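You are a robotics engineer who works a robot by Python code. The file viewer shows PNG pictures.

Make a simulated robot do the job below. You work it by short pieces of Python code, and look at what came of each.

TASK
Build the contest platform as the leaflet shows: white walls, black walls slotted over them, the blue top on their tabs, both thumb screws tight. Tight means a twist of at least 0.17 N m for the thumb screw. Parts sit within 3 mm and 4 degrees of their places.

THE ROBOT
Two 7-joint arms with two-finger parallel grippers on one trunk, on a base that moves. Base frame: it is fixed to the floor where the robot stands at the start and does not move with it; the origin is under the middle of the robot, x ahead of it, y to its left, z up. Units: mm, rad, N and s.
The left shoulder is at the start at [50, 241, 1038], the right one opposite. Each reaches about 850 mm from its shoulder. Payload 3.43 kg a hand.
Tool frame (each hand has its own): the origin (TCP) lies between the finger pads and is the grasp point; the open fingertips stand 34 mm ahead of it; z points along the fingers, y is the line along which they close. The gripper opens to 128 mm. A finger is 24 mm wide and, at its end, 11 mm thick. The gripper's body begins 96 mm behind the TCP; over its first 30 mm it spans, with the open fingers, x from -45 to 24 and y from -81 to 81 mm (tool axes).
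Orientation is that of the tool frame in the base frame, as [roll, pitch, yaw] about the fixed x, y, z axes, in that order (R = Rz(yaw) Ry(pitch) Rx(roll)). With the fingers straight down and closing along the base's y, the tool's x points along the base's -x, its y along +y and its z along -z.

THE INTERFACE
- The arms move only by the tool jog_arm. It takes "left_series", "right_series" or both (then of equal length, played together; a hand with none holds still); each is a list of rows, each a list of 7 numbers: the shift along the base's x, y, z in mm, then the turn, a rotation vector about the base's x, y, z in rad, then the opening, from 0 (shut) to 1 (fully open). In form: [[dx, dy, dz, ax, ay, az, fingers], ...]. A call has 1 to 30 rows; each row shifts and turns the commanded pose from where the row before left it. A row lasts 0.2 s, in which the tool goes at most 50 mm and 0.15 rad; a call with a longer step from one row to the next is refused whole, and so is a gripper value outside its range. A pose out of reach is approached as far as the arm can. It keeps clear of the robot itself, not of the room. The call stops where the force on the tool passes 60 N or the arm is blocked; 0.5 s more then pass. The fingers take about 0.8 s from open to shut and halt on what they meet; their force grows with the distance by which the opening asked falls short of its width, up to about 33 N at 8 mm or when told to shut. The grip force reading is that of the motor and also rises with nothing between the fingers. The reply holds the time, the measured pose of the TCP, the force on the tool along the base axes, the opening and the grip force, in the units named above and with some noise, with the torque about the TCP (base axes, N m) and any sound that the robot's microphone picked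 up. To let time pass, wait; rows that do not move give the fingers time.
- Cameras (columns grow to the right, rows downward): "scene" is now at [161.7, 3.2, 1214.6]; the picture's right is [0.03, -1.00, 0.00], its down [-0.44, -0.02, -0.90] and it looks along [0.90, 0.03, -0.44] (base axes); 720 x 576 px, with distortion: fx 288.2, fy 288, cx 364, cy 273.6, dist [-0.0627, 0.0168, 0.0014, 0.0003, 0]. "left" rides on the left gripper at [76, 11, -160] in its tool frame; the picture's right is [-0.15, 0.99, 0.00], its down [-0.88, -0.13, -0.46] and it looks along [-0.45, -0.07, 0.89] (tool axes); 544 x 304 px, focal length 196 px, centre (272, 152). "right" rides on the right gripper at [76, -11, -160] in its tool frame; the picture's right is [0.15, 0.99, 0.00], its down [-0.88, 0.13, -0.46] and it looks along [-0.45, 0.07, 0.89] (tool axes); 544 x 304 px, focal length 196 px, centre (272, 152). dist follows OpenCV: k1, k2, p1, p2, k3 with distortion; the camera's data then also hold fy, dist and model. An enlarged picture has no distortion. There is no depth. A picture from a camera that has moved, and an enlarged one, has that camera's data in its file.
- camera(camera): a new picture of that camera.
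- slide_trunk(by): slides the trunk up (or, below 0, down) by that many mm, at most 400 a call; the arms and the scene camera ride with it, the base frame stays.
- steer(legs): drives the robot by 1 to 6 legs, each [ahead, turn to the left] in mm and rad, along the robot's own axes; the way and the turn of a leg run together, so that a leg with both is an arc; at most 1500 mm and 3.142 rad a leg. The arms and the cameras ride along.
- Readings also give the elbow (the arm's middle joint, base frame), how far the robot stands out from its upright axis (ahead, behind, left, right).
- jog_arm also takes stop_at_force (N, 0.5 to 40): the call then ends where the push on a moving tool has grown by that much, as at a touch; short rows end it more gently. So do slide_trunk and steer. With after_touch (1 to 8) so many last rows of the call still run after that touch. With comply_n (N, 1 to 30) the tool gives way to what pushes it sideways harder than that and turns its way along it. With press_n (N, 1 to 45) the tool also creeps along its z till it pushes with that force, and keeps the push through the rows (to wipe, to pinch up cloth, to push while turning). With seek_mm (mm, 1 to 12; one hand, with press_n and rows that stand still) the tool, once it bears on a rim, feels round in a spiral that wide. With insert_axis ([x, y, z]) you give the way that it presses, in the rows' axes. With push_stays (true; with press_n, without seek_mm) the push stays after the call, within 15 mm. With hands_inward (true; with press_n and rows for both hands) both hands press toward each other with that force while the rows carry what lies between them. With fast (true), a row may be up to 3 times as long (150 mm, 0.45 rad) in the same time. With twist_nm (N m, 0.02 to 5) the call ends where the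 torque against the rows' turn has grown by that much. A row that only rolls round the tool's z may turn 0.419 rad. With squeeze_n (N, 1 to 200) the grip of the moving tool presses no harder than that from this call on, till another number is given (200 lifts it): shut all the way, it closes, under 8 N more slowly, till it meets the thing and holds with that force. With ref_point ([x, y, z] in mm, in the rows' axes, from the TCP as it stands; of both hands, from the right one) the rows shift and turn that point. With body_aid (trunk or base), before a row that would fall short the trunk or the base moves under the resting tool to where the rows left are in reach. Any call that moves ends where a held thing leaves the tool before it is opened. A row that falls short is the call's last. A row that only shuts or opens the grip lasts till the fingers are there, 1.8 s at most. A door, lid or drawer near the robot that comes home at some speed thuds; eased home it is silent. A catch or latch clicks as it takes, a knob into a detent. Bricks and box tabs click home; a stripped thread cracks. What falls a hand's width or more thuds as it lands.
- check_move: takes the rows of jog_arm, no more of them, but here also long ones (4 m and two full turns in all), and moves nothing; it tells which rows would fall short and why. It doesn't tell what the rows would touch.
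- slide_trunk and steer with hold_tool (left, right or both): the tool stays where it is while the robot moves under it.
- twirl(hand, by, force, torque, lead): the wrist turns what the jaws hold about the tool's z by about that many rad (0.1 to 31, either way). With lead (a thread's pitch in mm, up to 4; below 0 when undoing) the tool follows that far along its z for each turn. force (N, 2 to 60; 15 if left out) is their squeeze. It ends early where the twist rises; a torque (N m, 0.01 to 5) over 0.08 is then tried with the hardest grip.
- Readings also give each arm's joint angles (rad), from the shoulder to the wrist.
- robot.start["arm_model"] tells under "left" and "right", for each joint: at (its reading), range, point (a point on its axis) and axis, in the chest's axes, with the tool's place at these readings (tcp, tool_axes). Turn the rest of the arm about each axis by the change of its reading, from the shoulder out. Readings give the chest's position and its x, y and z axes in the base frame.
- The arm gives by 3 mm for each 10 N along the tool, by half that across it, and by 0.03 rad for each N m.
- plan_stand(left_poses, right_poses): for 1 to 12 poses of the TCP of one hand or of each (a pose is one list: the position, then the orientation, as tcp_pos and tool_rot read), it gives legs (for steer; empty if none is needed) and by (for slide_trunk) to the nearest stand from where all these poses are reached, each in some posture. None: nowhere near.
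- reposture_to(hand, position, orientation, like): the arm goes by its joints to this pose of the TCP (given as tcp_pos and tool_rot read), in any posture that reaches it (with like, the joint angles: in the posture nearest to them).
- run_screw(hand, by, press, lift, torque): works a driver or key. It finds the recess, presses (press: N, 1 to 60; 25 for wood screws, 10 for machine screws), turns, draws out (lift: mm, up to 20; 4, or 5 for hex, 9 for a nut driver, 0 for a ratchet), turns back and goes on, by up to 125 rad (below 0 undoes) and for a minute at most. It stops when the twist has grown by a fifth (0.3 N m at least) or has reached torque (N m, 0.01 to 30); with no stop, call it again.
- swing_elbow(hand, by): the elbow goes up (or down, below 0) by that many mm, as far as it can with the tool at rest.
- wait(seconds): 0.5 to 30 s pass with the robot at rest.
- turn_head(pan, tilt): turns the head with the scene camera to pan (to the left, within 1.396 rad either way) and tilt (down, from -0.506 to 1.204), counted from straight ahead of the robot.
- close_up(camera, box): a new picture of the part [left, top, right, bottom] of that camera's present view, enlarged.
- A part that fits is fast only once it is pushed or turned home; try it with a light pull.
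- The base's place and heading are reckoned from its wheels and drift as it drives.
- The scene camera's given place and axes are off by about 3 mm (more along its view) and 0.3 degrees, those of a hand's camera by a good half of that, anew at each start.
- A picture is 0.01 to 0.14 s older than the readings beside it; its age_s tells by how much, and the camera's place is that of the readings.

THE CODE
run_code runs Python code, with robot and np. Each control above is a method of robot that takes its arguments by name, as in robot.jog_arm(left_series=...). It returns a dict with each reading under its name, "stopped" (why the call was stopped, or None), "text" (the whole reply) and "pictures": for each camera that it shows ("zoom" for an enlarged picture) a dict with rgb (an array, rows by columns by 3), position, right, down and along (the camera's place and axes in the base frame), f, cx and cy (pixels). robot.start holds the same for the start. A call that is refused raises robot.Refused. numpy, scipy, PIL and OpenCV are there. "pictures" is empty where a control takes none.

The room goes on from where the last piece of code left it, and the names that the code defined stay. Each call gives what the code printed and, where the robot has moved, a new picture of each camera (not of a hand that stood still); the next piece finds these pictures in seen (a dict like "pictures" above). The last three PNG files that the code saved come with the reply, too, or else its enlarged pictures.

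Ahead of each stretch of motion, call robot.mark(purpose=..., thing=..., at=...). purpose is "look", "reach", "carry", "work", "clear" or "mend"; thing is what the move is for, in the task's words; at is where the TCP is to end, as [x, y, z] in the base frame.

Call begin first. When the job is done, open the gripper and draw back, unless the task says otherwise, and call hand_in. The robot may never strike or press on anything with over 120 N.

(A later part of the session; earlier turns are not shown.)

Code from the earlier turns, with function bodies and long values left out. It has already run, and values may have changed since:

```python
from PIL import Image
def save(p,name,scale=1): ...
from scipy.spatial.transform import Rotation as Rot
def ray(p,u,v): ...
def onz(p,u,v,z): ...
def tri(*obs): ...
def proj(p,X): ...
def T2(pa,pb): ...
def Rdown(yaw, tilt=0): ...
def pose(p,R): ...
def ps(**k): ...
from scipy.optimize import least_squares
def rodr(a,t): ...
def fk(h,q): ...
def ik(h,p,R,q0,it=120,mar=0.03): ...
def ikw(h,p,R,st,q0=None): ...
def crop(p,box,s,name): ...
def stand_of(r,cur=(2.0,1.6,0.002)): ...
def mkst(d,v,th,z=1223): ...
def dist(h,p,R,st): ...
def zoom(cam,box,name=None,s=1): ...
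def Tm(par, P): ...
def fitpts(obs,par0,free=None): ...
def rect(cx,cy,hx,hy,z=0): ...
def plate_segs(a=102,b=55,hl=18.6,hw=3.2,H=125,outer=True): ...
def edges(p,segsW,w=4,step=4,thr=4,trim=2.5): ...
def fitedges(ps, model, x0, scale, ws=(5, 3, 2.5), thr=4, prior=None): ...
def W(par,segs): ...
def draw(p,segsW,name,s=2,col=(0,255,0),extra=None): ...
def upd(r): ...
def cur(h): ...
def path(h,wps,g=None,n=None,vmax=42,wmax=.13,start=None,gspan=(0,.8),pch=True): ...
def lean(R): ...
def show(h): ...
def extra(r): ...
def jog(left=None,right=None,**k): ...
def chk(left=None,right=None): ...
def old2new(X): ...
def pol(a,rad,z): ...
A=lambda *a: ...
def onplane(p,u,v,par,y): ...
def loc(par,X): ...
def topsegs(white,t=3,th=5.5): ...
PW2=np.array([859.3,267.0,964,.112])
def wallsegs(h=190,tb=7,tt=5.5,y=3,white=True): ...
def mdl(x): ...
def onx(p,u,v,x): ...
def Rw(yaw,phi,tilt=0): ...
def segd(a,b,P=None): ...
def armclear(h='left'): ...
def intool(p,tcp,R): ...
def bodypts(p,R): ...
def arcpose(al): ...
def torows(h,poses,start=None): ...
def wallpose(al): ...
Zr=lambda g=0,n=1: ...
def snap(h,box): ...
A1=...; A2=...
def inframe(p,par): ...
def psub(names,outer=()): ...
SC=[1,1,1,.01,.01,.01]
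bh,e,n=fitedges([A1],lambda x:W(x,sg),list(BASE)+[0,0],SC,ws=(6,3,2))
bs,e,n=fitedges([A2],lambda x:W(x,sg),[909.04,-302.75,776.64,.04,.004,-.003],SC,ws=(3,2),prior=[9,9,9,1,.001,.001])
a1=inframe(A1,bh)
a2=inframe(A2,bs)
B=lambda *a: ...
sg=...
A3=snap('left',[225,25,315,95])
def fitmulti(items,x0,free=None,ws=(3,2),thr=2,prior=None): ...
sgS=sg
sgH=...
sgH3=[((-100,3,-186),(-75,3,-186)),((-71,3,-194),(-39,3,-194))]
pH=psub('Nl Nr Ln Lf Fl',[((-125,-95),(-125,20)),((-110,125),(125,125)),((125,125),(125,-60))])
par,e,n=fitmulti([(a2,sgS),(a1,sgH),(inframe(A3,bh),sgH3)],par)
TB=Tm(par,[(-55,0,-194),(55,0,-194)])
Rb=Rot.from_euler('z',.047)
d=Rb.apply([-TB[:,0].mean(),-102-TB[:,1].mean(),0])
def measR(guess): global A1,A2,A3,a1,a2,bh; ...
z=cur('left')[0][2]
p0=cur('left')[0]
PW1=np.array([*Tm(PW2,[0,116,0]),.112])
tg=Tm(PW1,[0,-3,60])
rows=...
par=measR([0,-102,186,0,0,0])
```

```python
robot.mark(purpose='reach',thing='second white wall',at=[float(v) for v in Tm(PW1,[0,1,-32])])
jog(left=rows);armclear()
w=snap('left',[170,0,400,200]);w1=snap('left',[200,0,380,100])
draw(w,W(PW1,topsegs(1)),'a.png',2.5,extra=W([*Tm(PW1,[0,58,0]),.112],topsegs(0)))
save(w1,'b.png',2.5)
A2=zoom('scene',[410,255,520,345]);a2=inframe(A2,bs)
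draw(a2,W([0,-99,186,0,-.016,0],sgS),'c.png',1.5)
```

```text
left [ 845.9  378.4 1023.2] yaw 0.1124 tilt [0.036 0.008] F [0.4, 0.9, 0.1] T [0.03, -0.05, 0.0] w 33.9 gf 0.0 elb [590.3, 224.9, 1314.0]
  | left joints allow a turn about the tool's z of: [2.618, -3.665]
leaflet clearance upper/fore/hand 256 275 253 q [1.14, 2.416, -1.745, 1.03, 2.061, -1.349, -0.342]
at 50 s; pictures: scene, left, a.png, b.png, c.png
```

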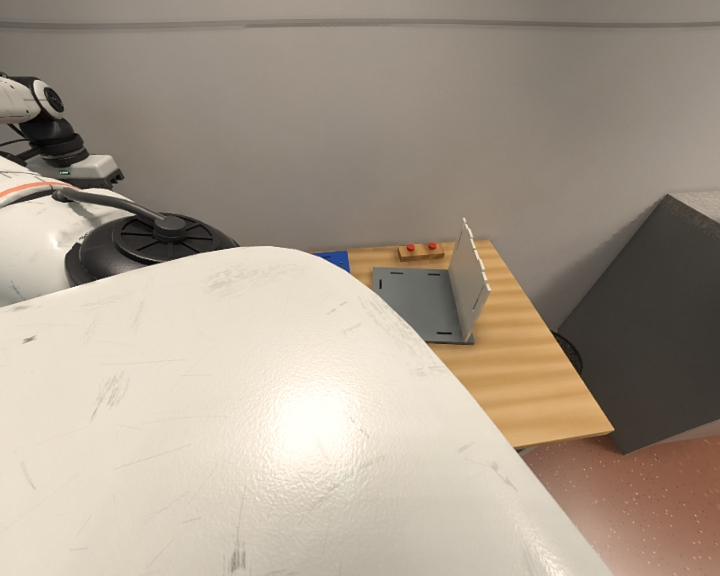

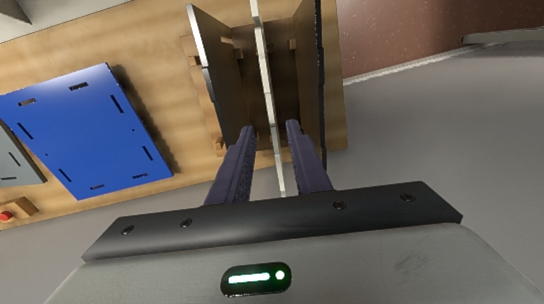

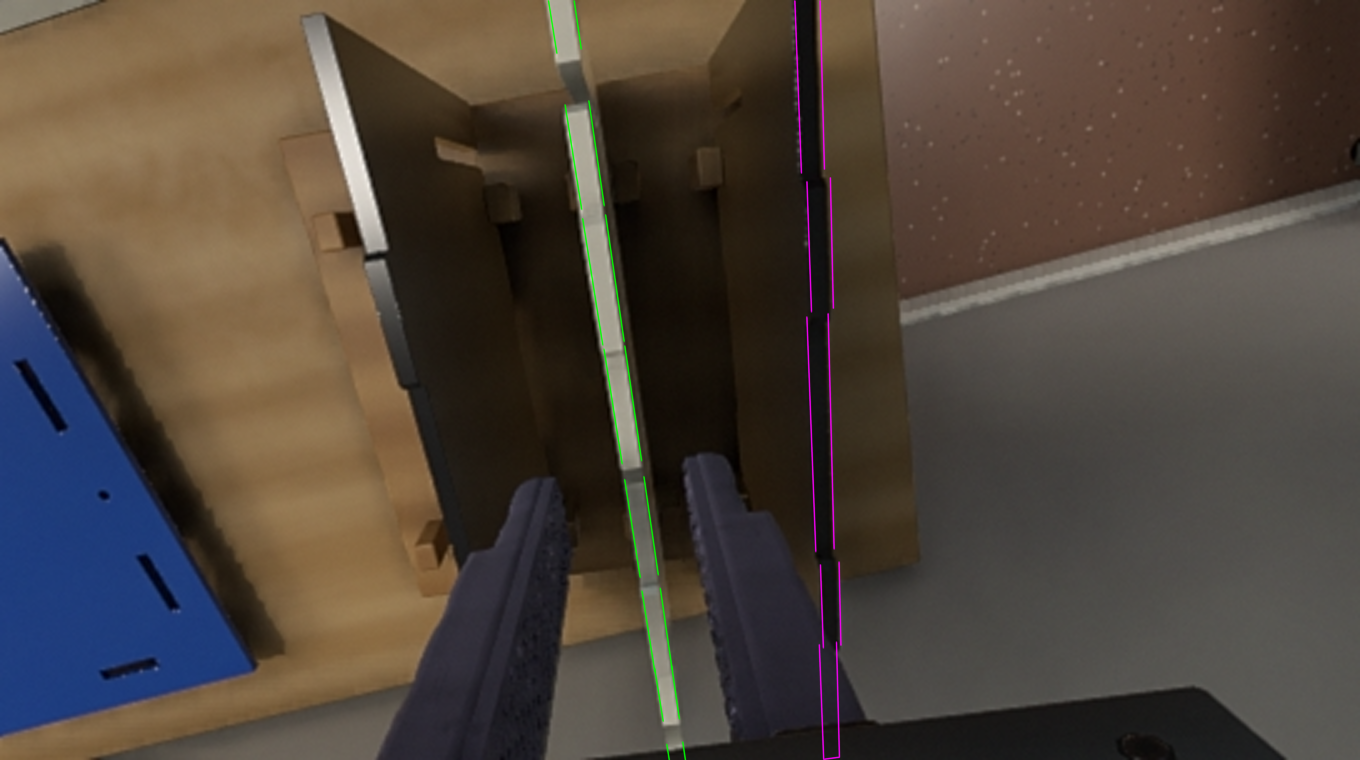

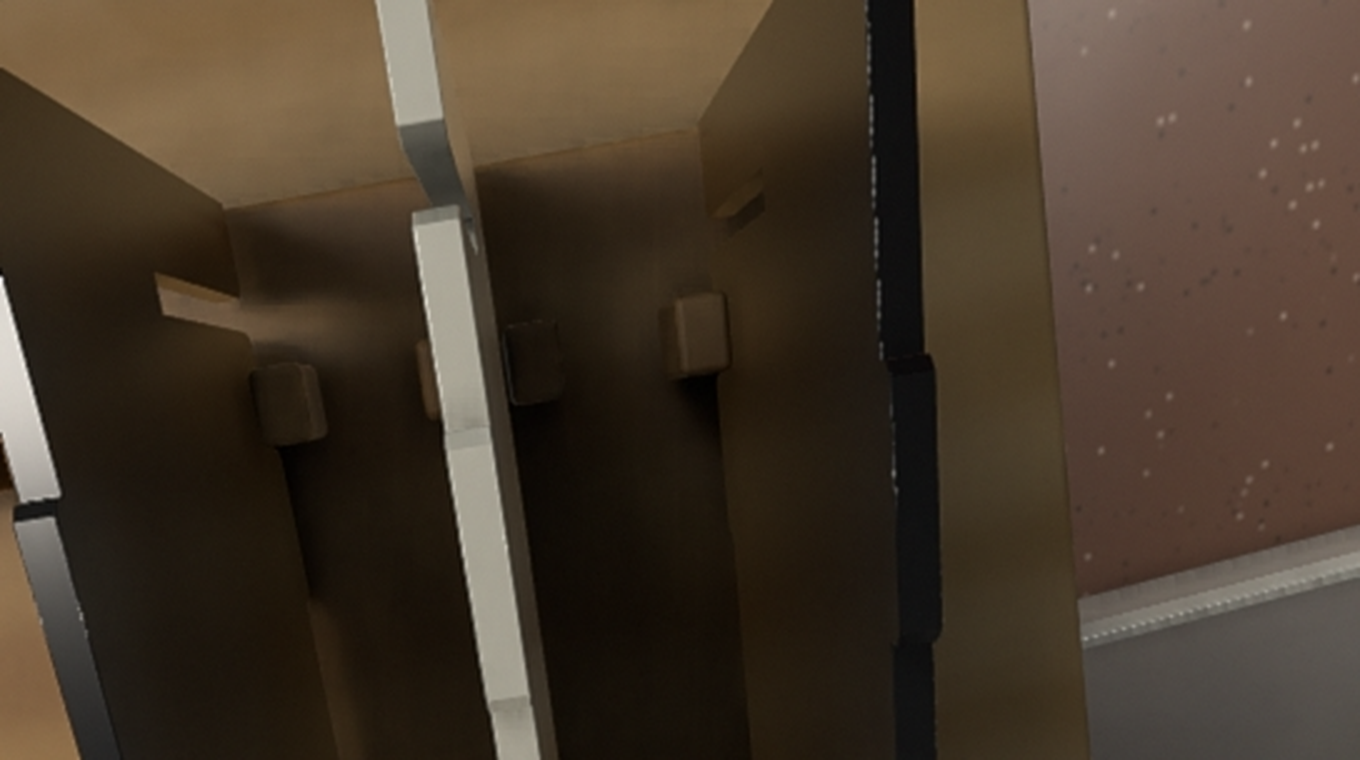

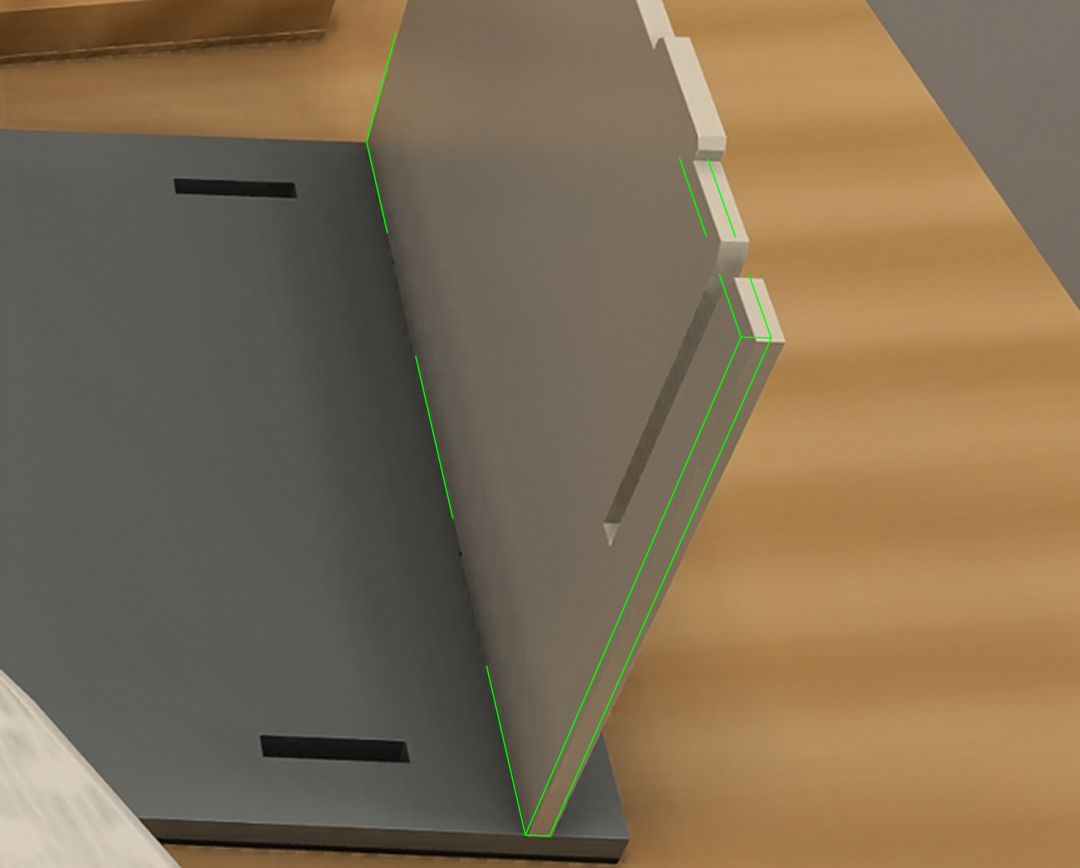

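```python
par,e,n=fitmulti([(w,topsegs(1)[:-4]),(w1,topsegs(1)[:-4])],PW1,free=[1,3],thr=4);print(par,e,n)
bot=[loc(par,onz(w1,u/2.5,v/2.5,778)) for u,v in((477,168),(553,758))];print(bot)
print(loc(par,onz(w,632/2.5,472/2.5,964)),loc(par,onz(w1,419/2.5,123/2.5,964)),loc(par,onz(w1,436/2.5,222/2.5,964)))
ln=(np.mean([b[1] for b in bot])-3)/186;print('lean',ln)
WP=np.array([*par[:4],ln,0])
gp=Tm(WP,[0,0,-32]);Rg=Rw(WP[3],ln);print(gp)
rows=path('left',[(gp,Rg)],vmax=28,g=22/128)
if 0.01<ln<.07 and 'every row' in chk(left=rows):
    jog(left=rows)
    if np.linalg.norm(cur('left')[0]-gp)<2.5: jog(left=Zr(0,3))
    armclear()
```

```text
[846.335 381.779 964.      0.113] 0.177 240
[array([-121.292,    8.754, -186.   ]), array([  13.788,    6.619, -186.   ])]
[0.58  0.057 0.   ] [-105.291   -0.117    0.   ] [-94.824   0.083   0.   ]
lean 0.025194979768847582
[846.244 382.58  932.01 ]
every row is in reach
left [847.3 382.6 932.1] yaw 0.1117 tilt [ 0.026 -0.002] F [-0.3, 0.6, 0.1] T [0.0, -0.01, -0.02] w 21.8 gf 0.0 elb [603.1, 230.8, 1264.4]
  | left joints allow a turn about the tool's z of: [2.618, -3.665]
left [847.  384.1 932.3] yaw 0.1098 tilt [ 0.035 -0.003] F [-0.3, 2.3, 0.7] T [0.23, 0.05, -0.06] w 5.7 gf 32.5 elb [599.9, 232.0, 1263.4]
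  | left_mean force: [0.01, 1.15, 0.13]
  | right_mean force: [0.19, -0.14, -0.02]
  | left joints allow a turn about the tool's z of: [2.618, -3.665]
leaflet clearance upper/fore/hand 233 216 254 q [1.323, 2.349, -1.967, 0.997, 2.021, -1.19, -0.347]
at 53 s; pictures: scene, left
```

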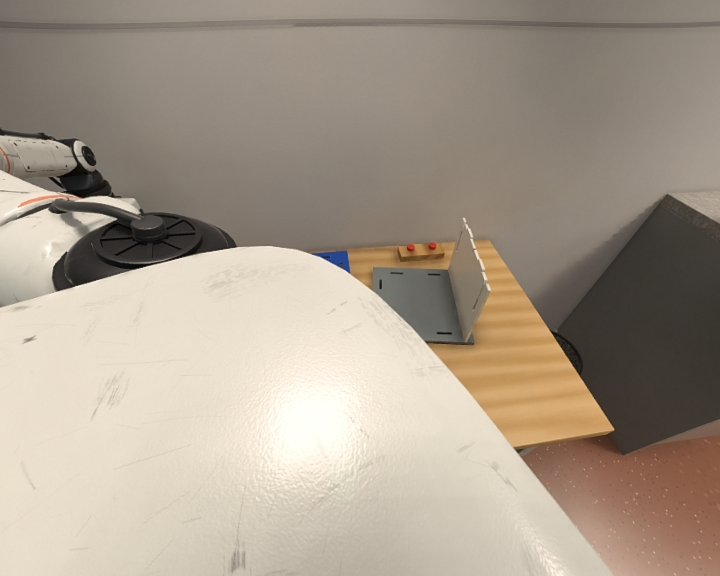

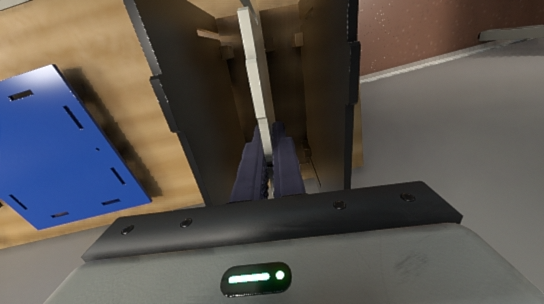

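```python
H0=snap('left',[130,0,400,205])
tgtL=np.array([917.2,-406.4,923.6])+Rot.from_euler('z',.046).apply([0,204,0]);print(tgtL)
robot.mark(purpose='carry',thing='second white wall',at=[float(v) for v in tgtL])
rows=[[-.2,2,3,0,0,0,0]]+[[0,.4,5,-.0015,0,0,0]]*10
jog(left=rows,stop_at_force=9)
H1=snap('left',[130,0,400,205])
Image.fromarray(np.hstack([H0['rgb'][:,170:350],H1['rgb'][:,170:350]])).resize((360*3,304*3),Image.LANCZOS).save('a.png')
p0=cur('left')[0]
rows=path('left',[([847,390,1158],Rdown(.112)),([858,290,1160],Rdown(.112)),([935,40,1050],Rdown(.08)),(tgtL+[2,22,66],Rdown(.047)),(tgtL+[0,0,20],Rdown(.046))],vmax=36)
print(len(rows));chk(left=rows);print(p0+np.cumsum(np.array(rows)[:,:3],0))
```

```text
[ 907.819 -202.616  923.6  ]
left [845.6 388.4 984.2] yaw 0.1087 tilt [ 0.017 -0.003] F [0.2, 0.0, -3.2] T [-0.02, -0.03, 0.0] w 5.7 gf 32.8 elb [596.0, 227.6, 1288.9]
  | left joints allow a turn about the tool's z of: [2.618, -3.665]
26
every row is in reach
[[ 845.603  388.629  998.233]
 [ 845.633  389.032 1026.299]
 [ 845.72   389.437 1061.382]
 [ 845.885  389.739 1096.467]
 [ 846.201  389.935 1131.55 ]
 [ 847.994  381.524 1158.718]
 [ 851.388  346.614 1159.535]
 [ 855.125  311.725 1159.913]
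 [ 860.358  277.065 1159.441]
 [ 869.382  243.824 1153.128]
 [ 880.862  212.754 1141.645]
 [ 893.29   183.409 1126.992]
 [ 905.625  154.973 1110.559]
 [ 917.022  126.597 1093.364]
 [ 926.572   97.448 1076.351]
 [ 933.074   66.76  1060.696]
 [ 934.953   34.135 1048.094]
 [ 933.272    0.232 1039.283]
 [ 929.958  -34.03  1032.513]
 [ 925.664  -68.312 1026.407]
 [ 920.807 -102.425 1019.807]
 [ 915.776 -136.068 1011.26 ]
 [ 911.231 -168.187  998.07 ]
 [ 908.778 -191.634  973.176]
 [ 908.046 -199.845  951.917]
 [ 907.819 -202.616  943.6  ]]
at 56 s; pictures: scene, left, a.png
```

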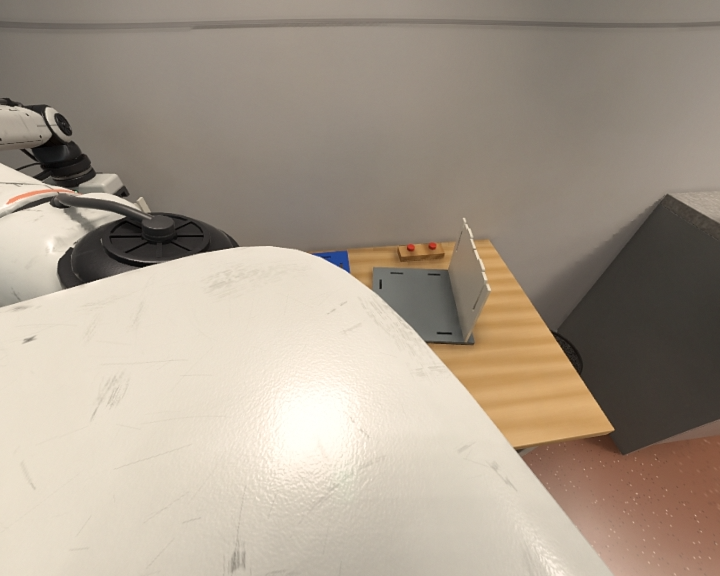

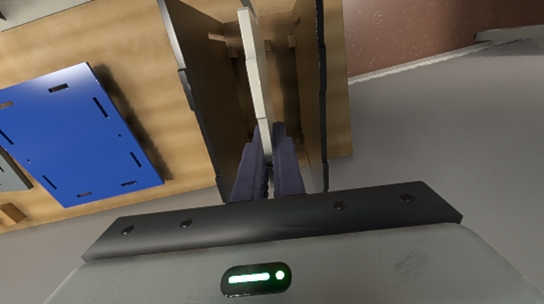

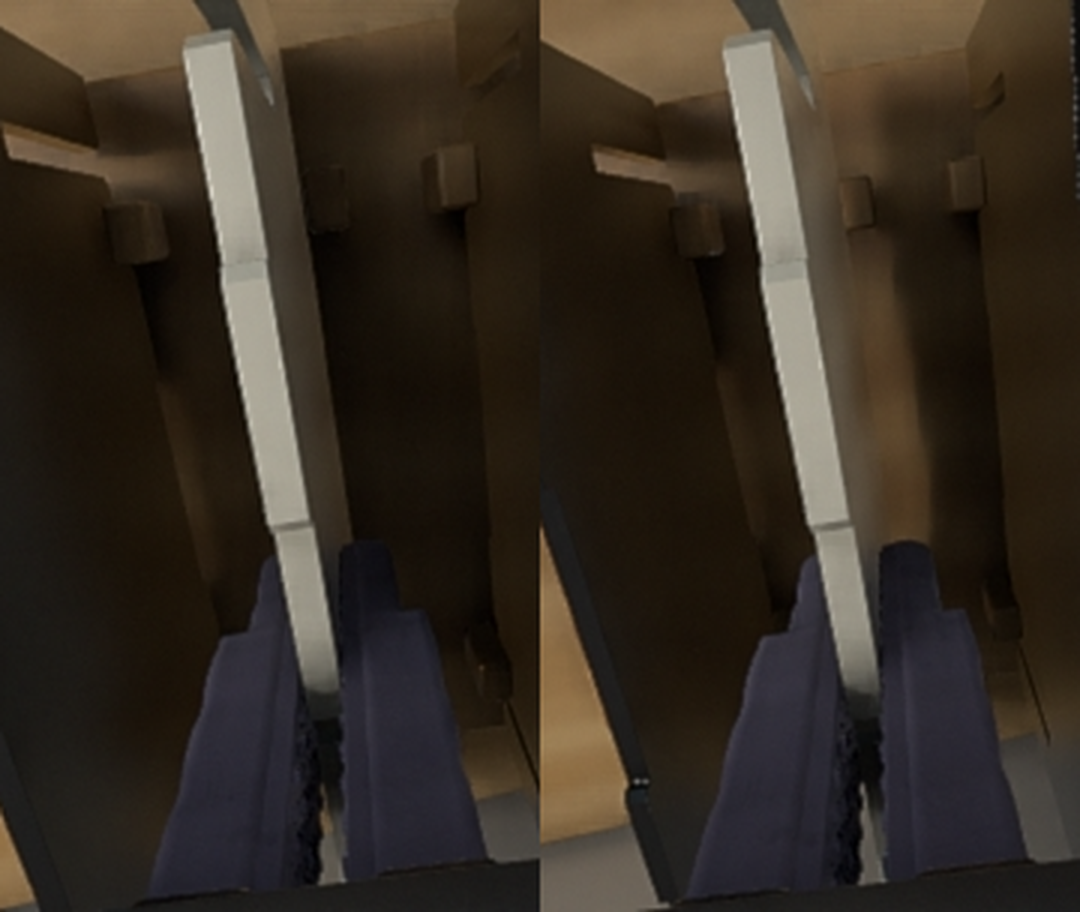

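```python
jog(left=rows);armclear()
A1=snap('left',[60,0,400,200]);save(A1,'a.png',2.5)
A3=snap('left',[225,25,315,95])
A2=zoom('scene',[345,215,475,345],'b.png',2)
A4=zoom('right',[400,0,544,130],'c.png',2)
```

```text
left [ 907.9 -203.   942.9] yaw 0.0506 tilt [-0.005  0.004] F [-0.1, 0.4, -2.9] T [0.04, -0.01, -0.02] w 5.7 gf 32.9 elb [787.5, 32.8, 1322.1]
  | left joints allow a turn about the tool's z of: [4.189, -2.269]
leaflet clearance upper/fore/hand 240 266 234 q [-0.417, 1.958, -0.044, 1.735, 1.888, -1.052, 1.215]
at 61 s; pictures: scene, left, a.png, b.png, c.png
```

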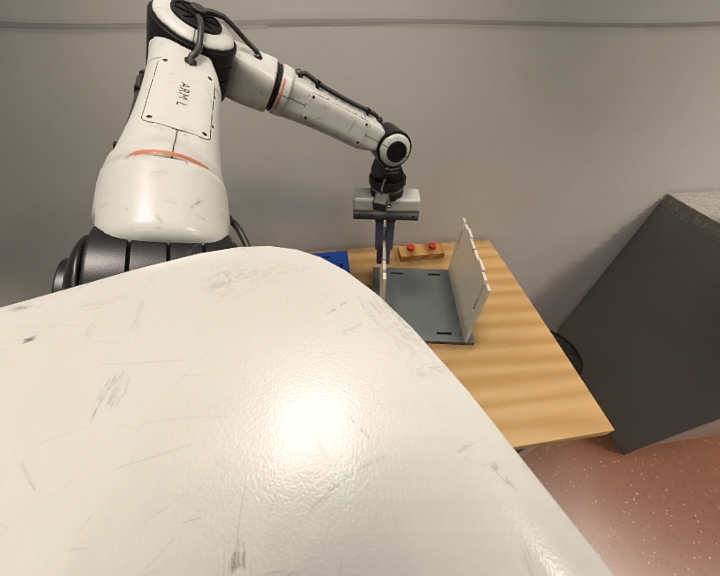

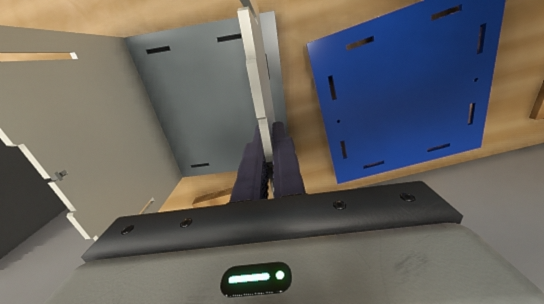

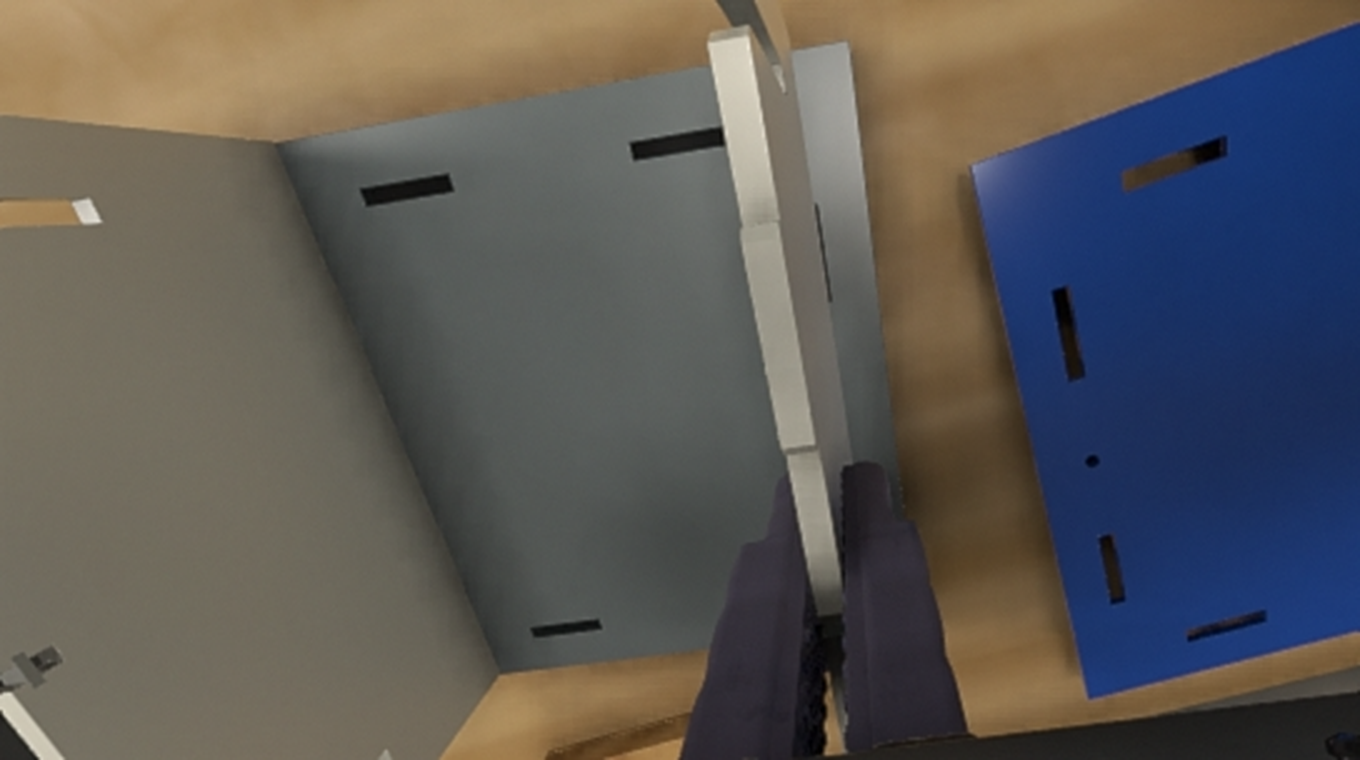

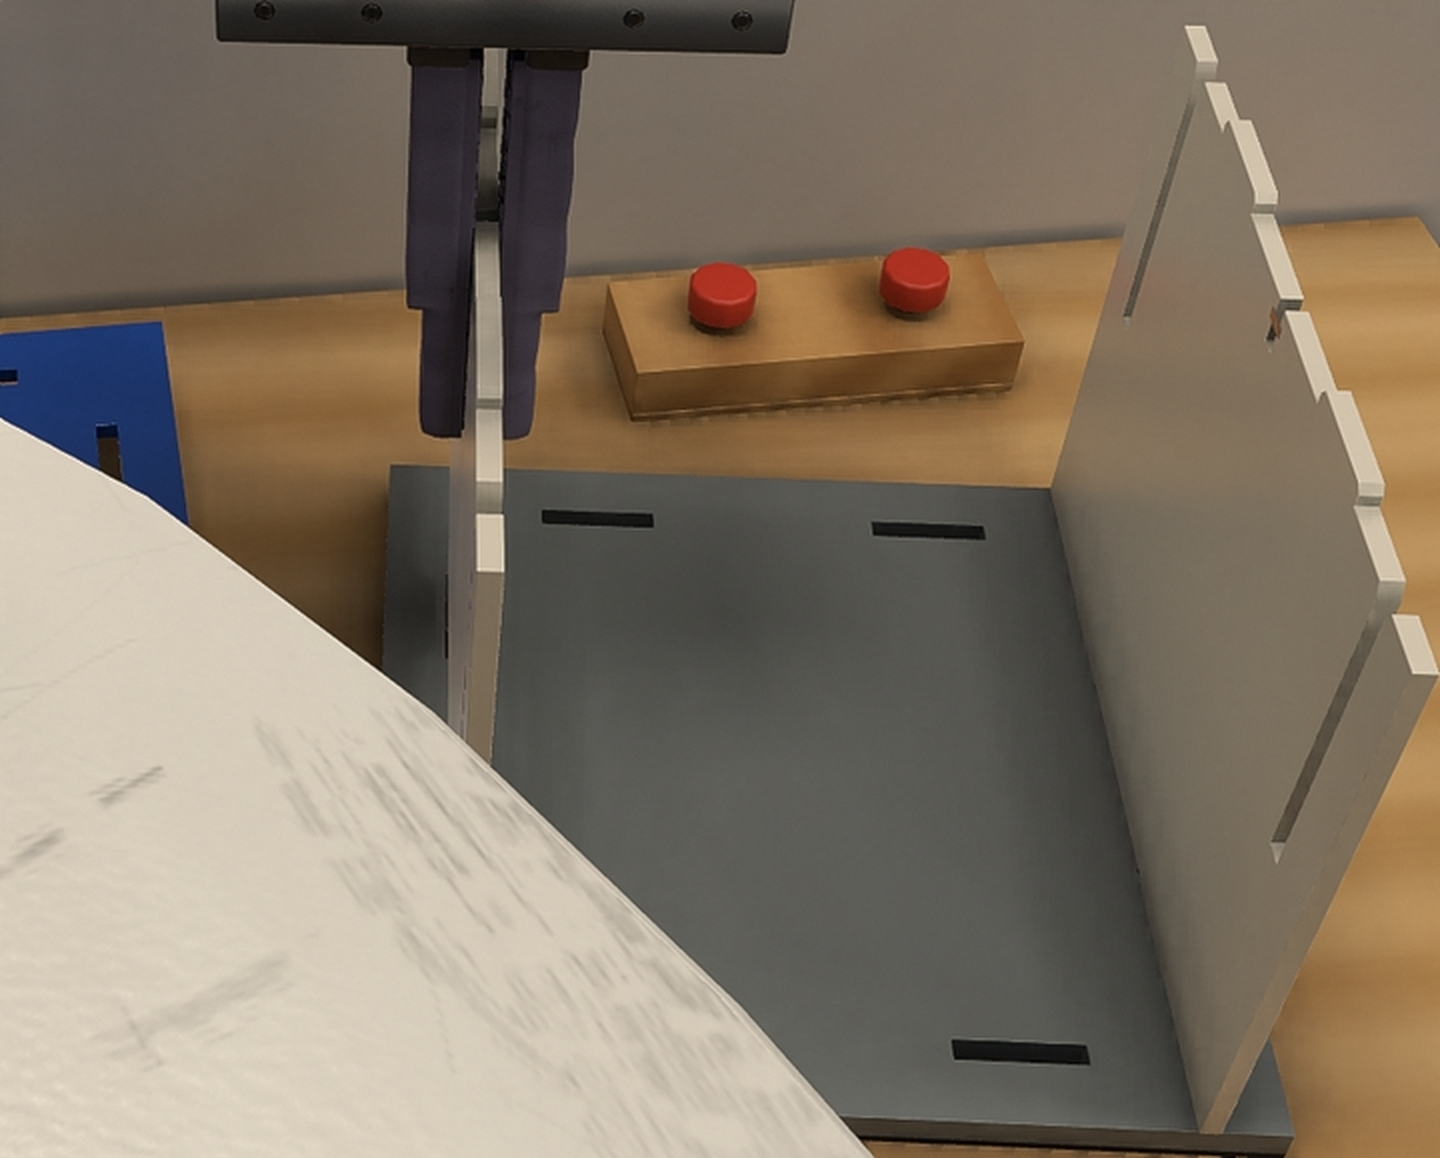

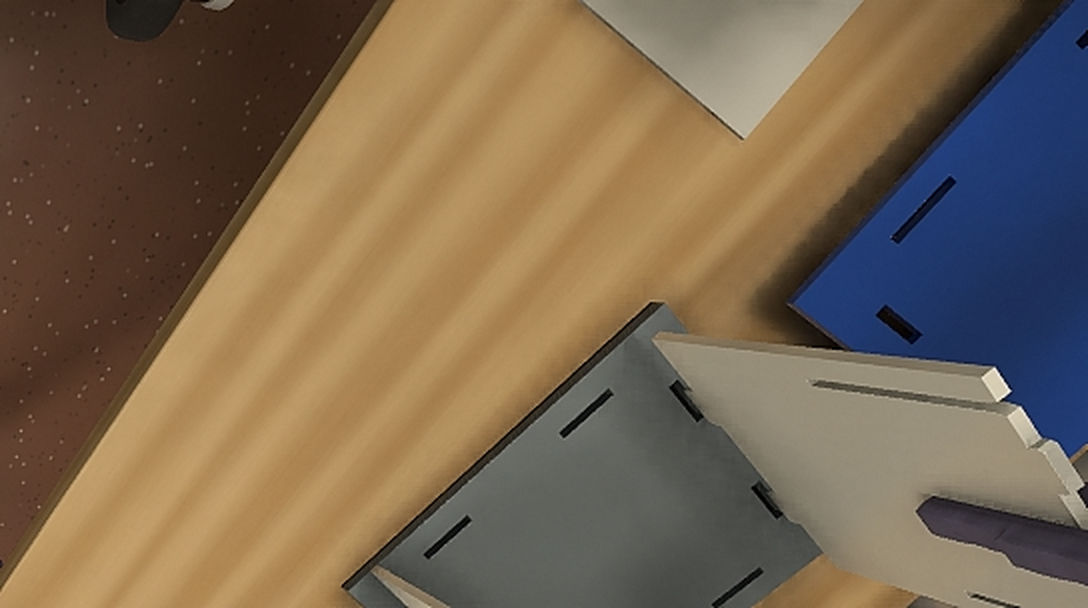

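```python
pHL=psub('Nr Fr',[((-125,-95),(-125,60)),((-125,108),(-125,125)),((-125,125),(30,125)),((125,-95),(125,10)),((-105.28,36.4),(-105.28,65)),((-98.72,36.4),(-98.72,65)),((-105.28,36.4),(-98.72,36.4))])
pSL=psub('Nr Fr Fl',[((-125,-95),(-125,-20)),((125,85),(125,-95)),((125,125),(45,125)),((125,125),(125,110))])
pRL=psub('Nr Nl',[((-125,-95),(-125,90)),((-125,125),(-108,125))])
sgSL=[((-125,y,0),(-107.3,y,0)) for y in(-3,3)]+[((-96.7,y,0),(-75,y,0)) for y in(-3,3)]+[((-125,3,0),(-125,-3,0)),((-125,-3,0),(-125,-3,-65)),((125,3,-186),(75,3,-186)),((39,3,-194),(71,3,-194)),((-107.3,3,0),(-107.3,-3,0))]
sgRL=[((-125,3,0),(-125,3,-186)),((-125,-3,-186),(-85,-3,-186)),((-125,-3,-186),(-125,3,-186)),((-25,-3,-186),(25,-3,-186)),((85,-3,-186),(125,-3,-186)),((125,-3,-186),(125,-3,-130)),((-125,3,0),(-107.3,3,0))]
br=np.array([912.54,-305.77,772.2,.0444,0,0]);bh=np.array([913.3,-305.5,770.7,.049,-.002,.001])
def measL(guess,new=True):
    global bh,br,A1,A2,A3,A4
    if new:
        A1=snap('left',[60,0,400,200]);A3=snap('left',[225,25,315,95]);A2=zoom('scene',[345,215,475,345]);A4=zoom('right',[400,0,544,130])
    bh,e,n=fitmulti([(A1,pHL)],bh,ws=(5,3,2),thr=4,prior=[9,9,9,1,.003,.003]);print('hand',bh,e,n)
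    b2,e,n=fitmulti([(A2,pSL)],bs,free=[0,1,3],thr=4);print('scene',b2,e,n)
    br,e,n=fitmulti([(A4,pRL)],br,free=[0,1],thr=4);print('right',br,e,n)
    it=[(inframe(A2,b2),sgSL),(inframe(A1,bh),sgH),(inframe(A3,bh),sgH3),(inframe(A4,br),sgRL)]
    par,e,n=fitmulti(it,guess,ws=(5,3,2));print(par,np.round(par[3:],4),e,n);TB=Tm(par,[(-55,0,-194),(55,0,-194)]);print(TB)
    for (p,s_),nm in zip([it[0],it[2],it[3]],'abc'):draw(p,W(par,s_),nm+'.png',1.5)
    return par,TB
par,TB=measL([0,101.7,205.5,0.004,-.005,0.004],False)
```

```text
hand [ 913.99  -305.669  772.091    0.049   -0.002    0.   ] 0.109 152
scene [ 908.551 -302.616  777.118    0.041    0.004   -0.003] 0.099 220
right [ 912.662 -305.475  772.2      0.044    0.       0.   ] 0.094 71
[  0.641 103.249 204.507   0.006  -0.007   0.008] [ 0.006 -0.007  0.008] 0.152 332
[[-55.912 101.649  10.961]
 [ 54.082 102.27   10.074]]
at 61 s; pictures: a.png, b.png, c.png
```

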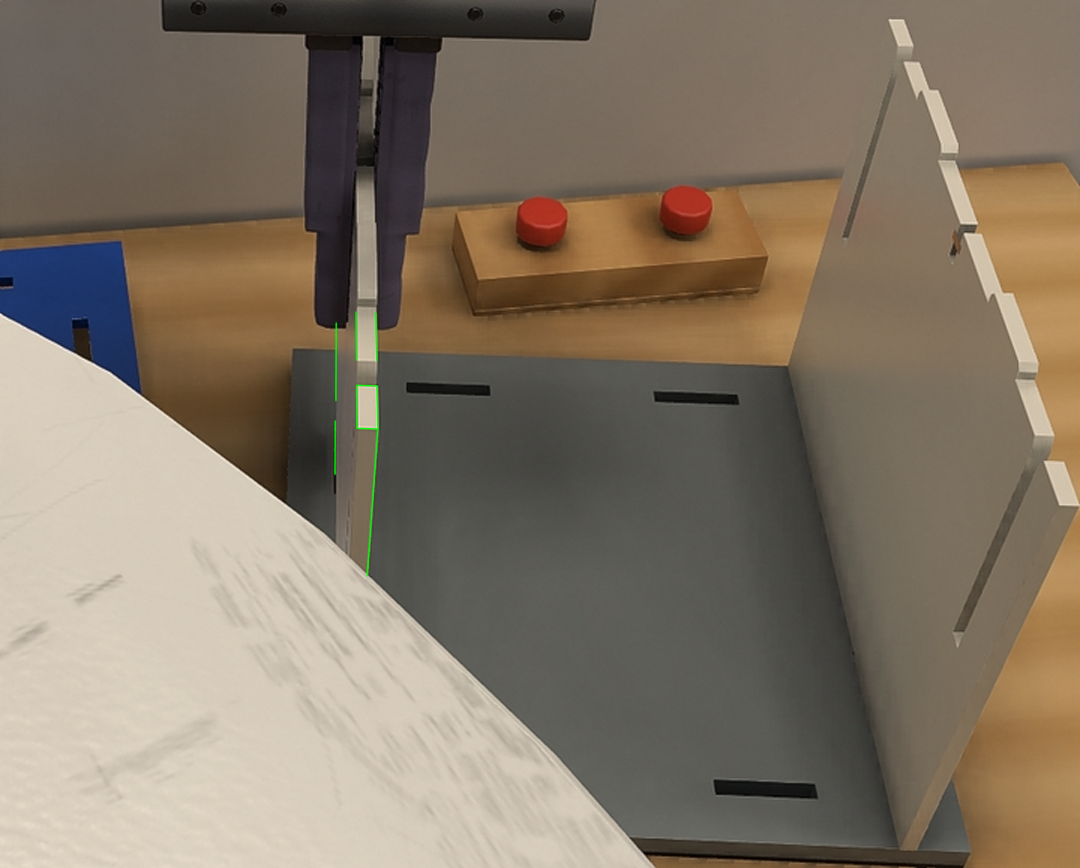

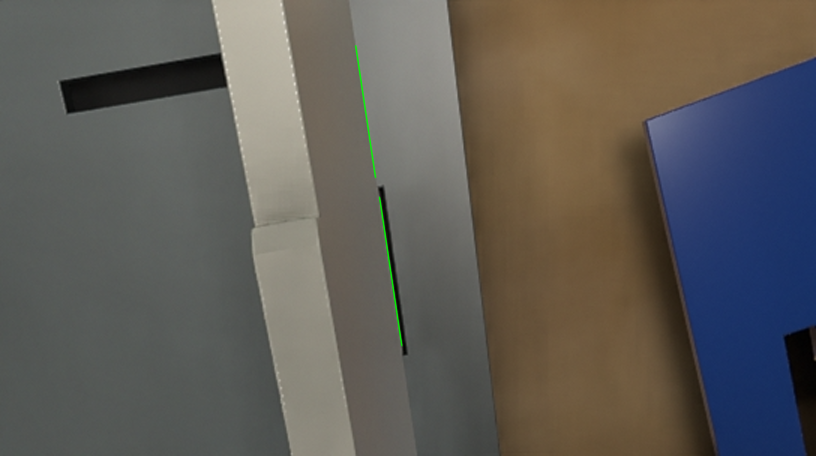

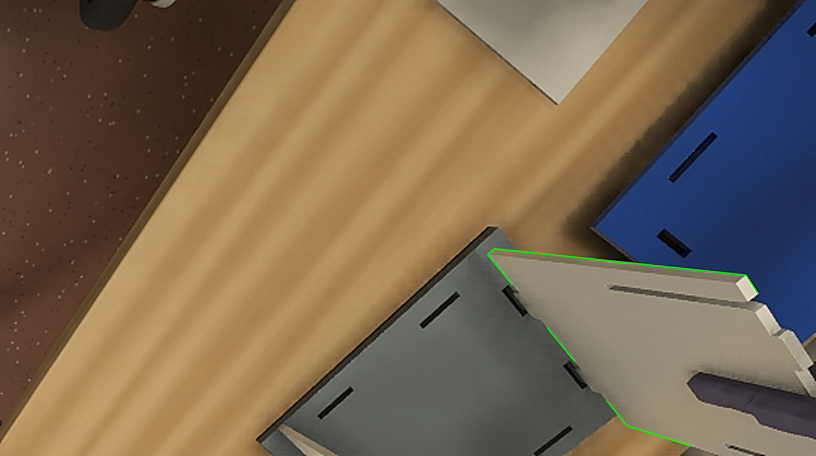

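```python
jog(left=[[0,-.15,-5,.004,-.003,-.002,0],[0,-.1,-3.5,.002,-.002,-.001,0]]+Zr(0,1))
sgH3=[((-110,3,-186),(-77,3,-186)),((-33,3,-186),(-12,3,-186))]
sgH=[s for s in sgH if s[0][2]!=-194];sgSL=[s for s in sgSL if s[0][2]!=-194]
par,TB=measL([0,102.3,196,0.002,-.001,0.003])
```

```text
left [ 908.7 -203.2  935.1] yaw 0.0476 tilt [0.002 0.003] F [-0.6, 0.9, -3.4] T [-0.01, 0.04, 0.01] w 5.7 gf 33.0 elb [790.0, 28.3, 1320.3]
  | left joints allow a turn about the tool's z of: [4.189, -2.269]
hand [ 914.326 -305.566  770.937    0.048   -0.002   -0.   ] 0.147 157
scene [ 908.48  -302.671  777.118    0.041    0.004   -0.003] 0.101 213
right [ 912.759 -305.561  772.2      0.044    0.       0.   ] 0.092 71
[  0.427 102.447 196.98    0.004   0.003   0.008] [0.004 0.003 0.008] 0.083 307
[[-56.076 102.824   3.413]
 [ 53.92  103.249   2.561]]
at 62 s; pictures: scene, left, a.png, b.png, c.png
```

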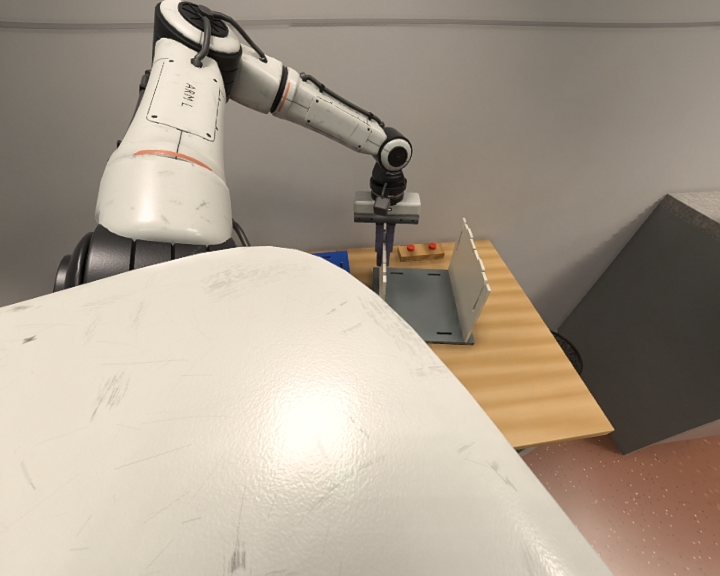

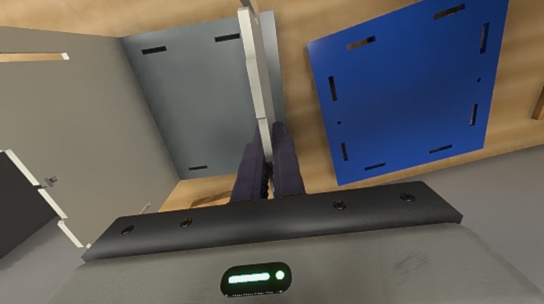

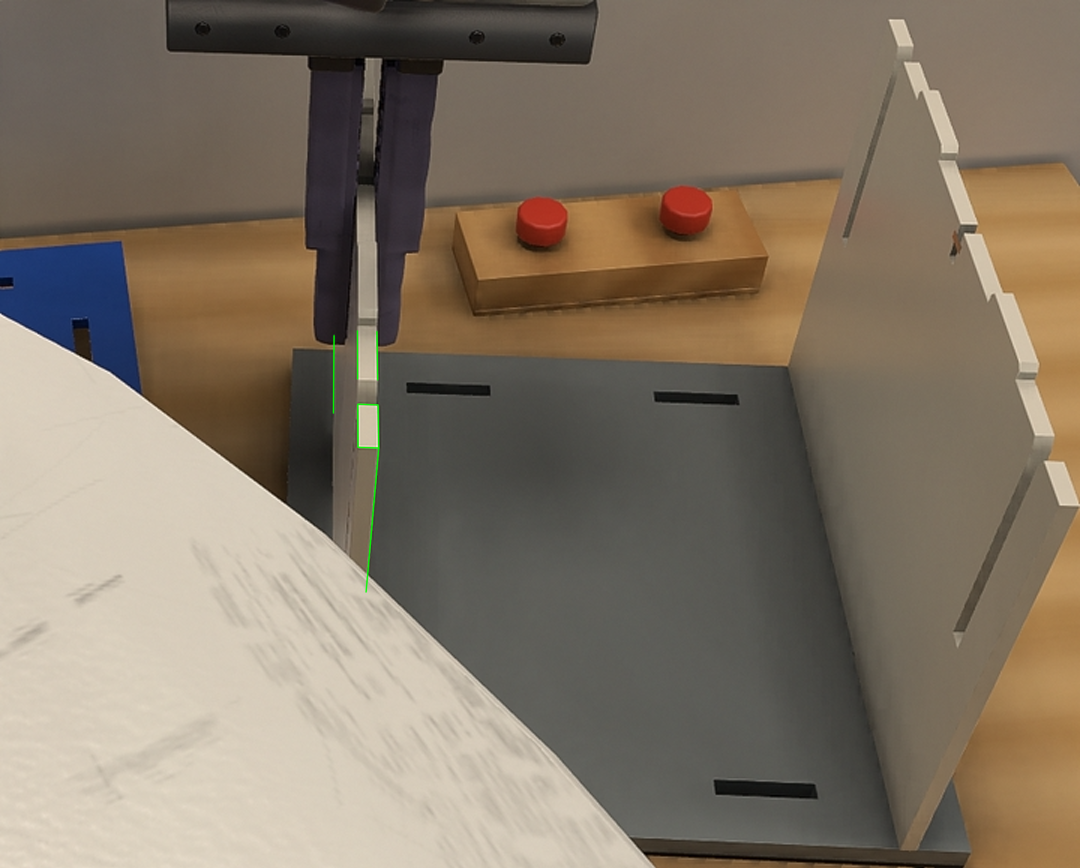

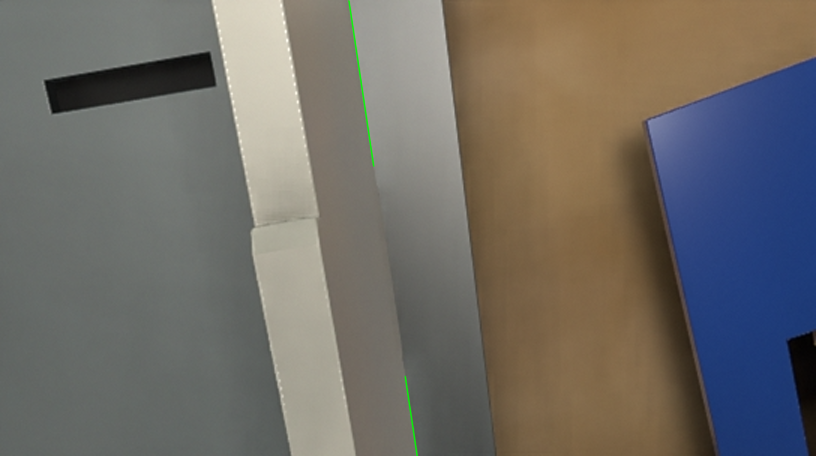

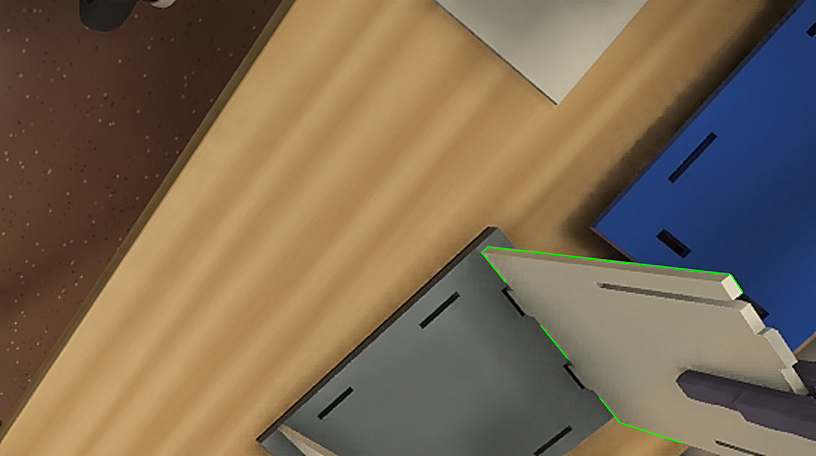

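```python
rows=[[.3,-.6,-.8,-.0015,-.003,-.003,0]]+[[0,0,-1.5,0,0,0,0]]*10
jog(left=rows,stop_at_force=6)
z=cur('left')[0][2]
par,TB=measL([0,102,par[2]+z-935.1,0,0,0.003])
```

```text
left [ 909.6 -202.4  923.6] yaw 0.0396 tilt [ 0.006 -0.007] F [0.0, 0.0, -2.0] T [-0.01, -0.06, 0.05] w 5.7 gf 33.3 elb [793.4, 28.2, 1318.0]
STOPPED stopped in row 11 (left hand): the force on the tool changed by as much as was asked; the commanded pose now lies on the row's line, as far along as the tool got
  | left joints allow a turn about the tool's z of: [4.189, -2.269]
  | stopped in row 11 (left hand): the force on the tool changed by as much as was asked; the commanded pose now lies on the row's line, as far along as the tool got
hand [ 913.958 -306.509  770.313    0.048   -0.002   -0.   ] 0.131 162
scene [ 908.54  -302.646  777.118    0.041    0.004   -0.003] 0.101 209
right [ 912.763 -305.573  772.2      0.044    0.       0.   ] 0.08 71
[  0.221 101.553 185.424  -0.004   0.003  -0.001] [-0.004  0.003 -0.001] 0.11 301
[[-54.572 102.434  -8.633]
 [ 55.427 101.988  -8.517]]
at 65 s; pictures: scene, left, a.png, b.png, c.png
```

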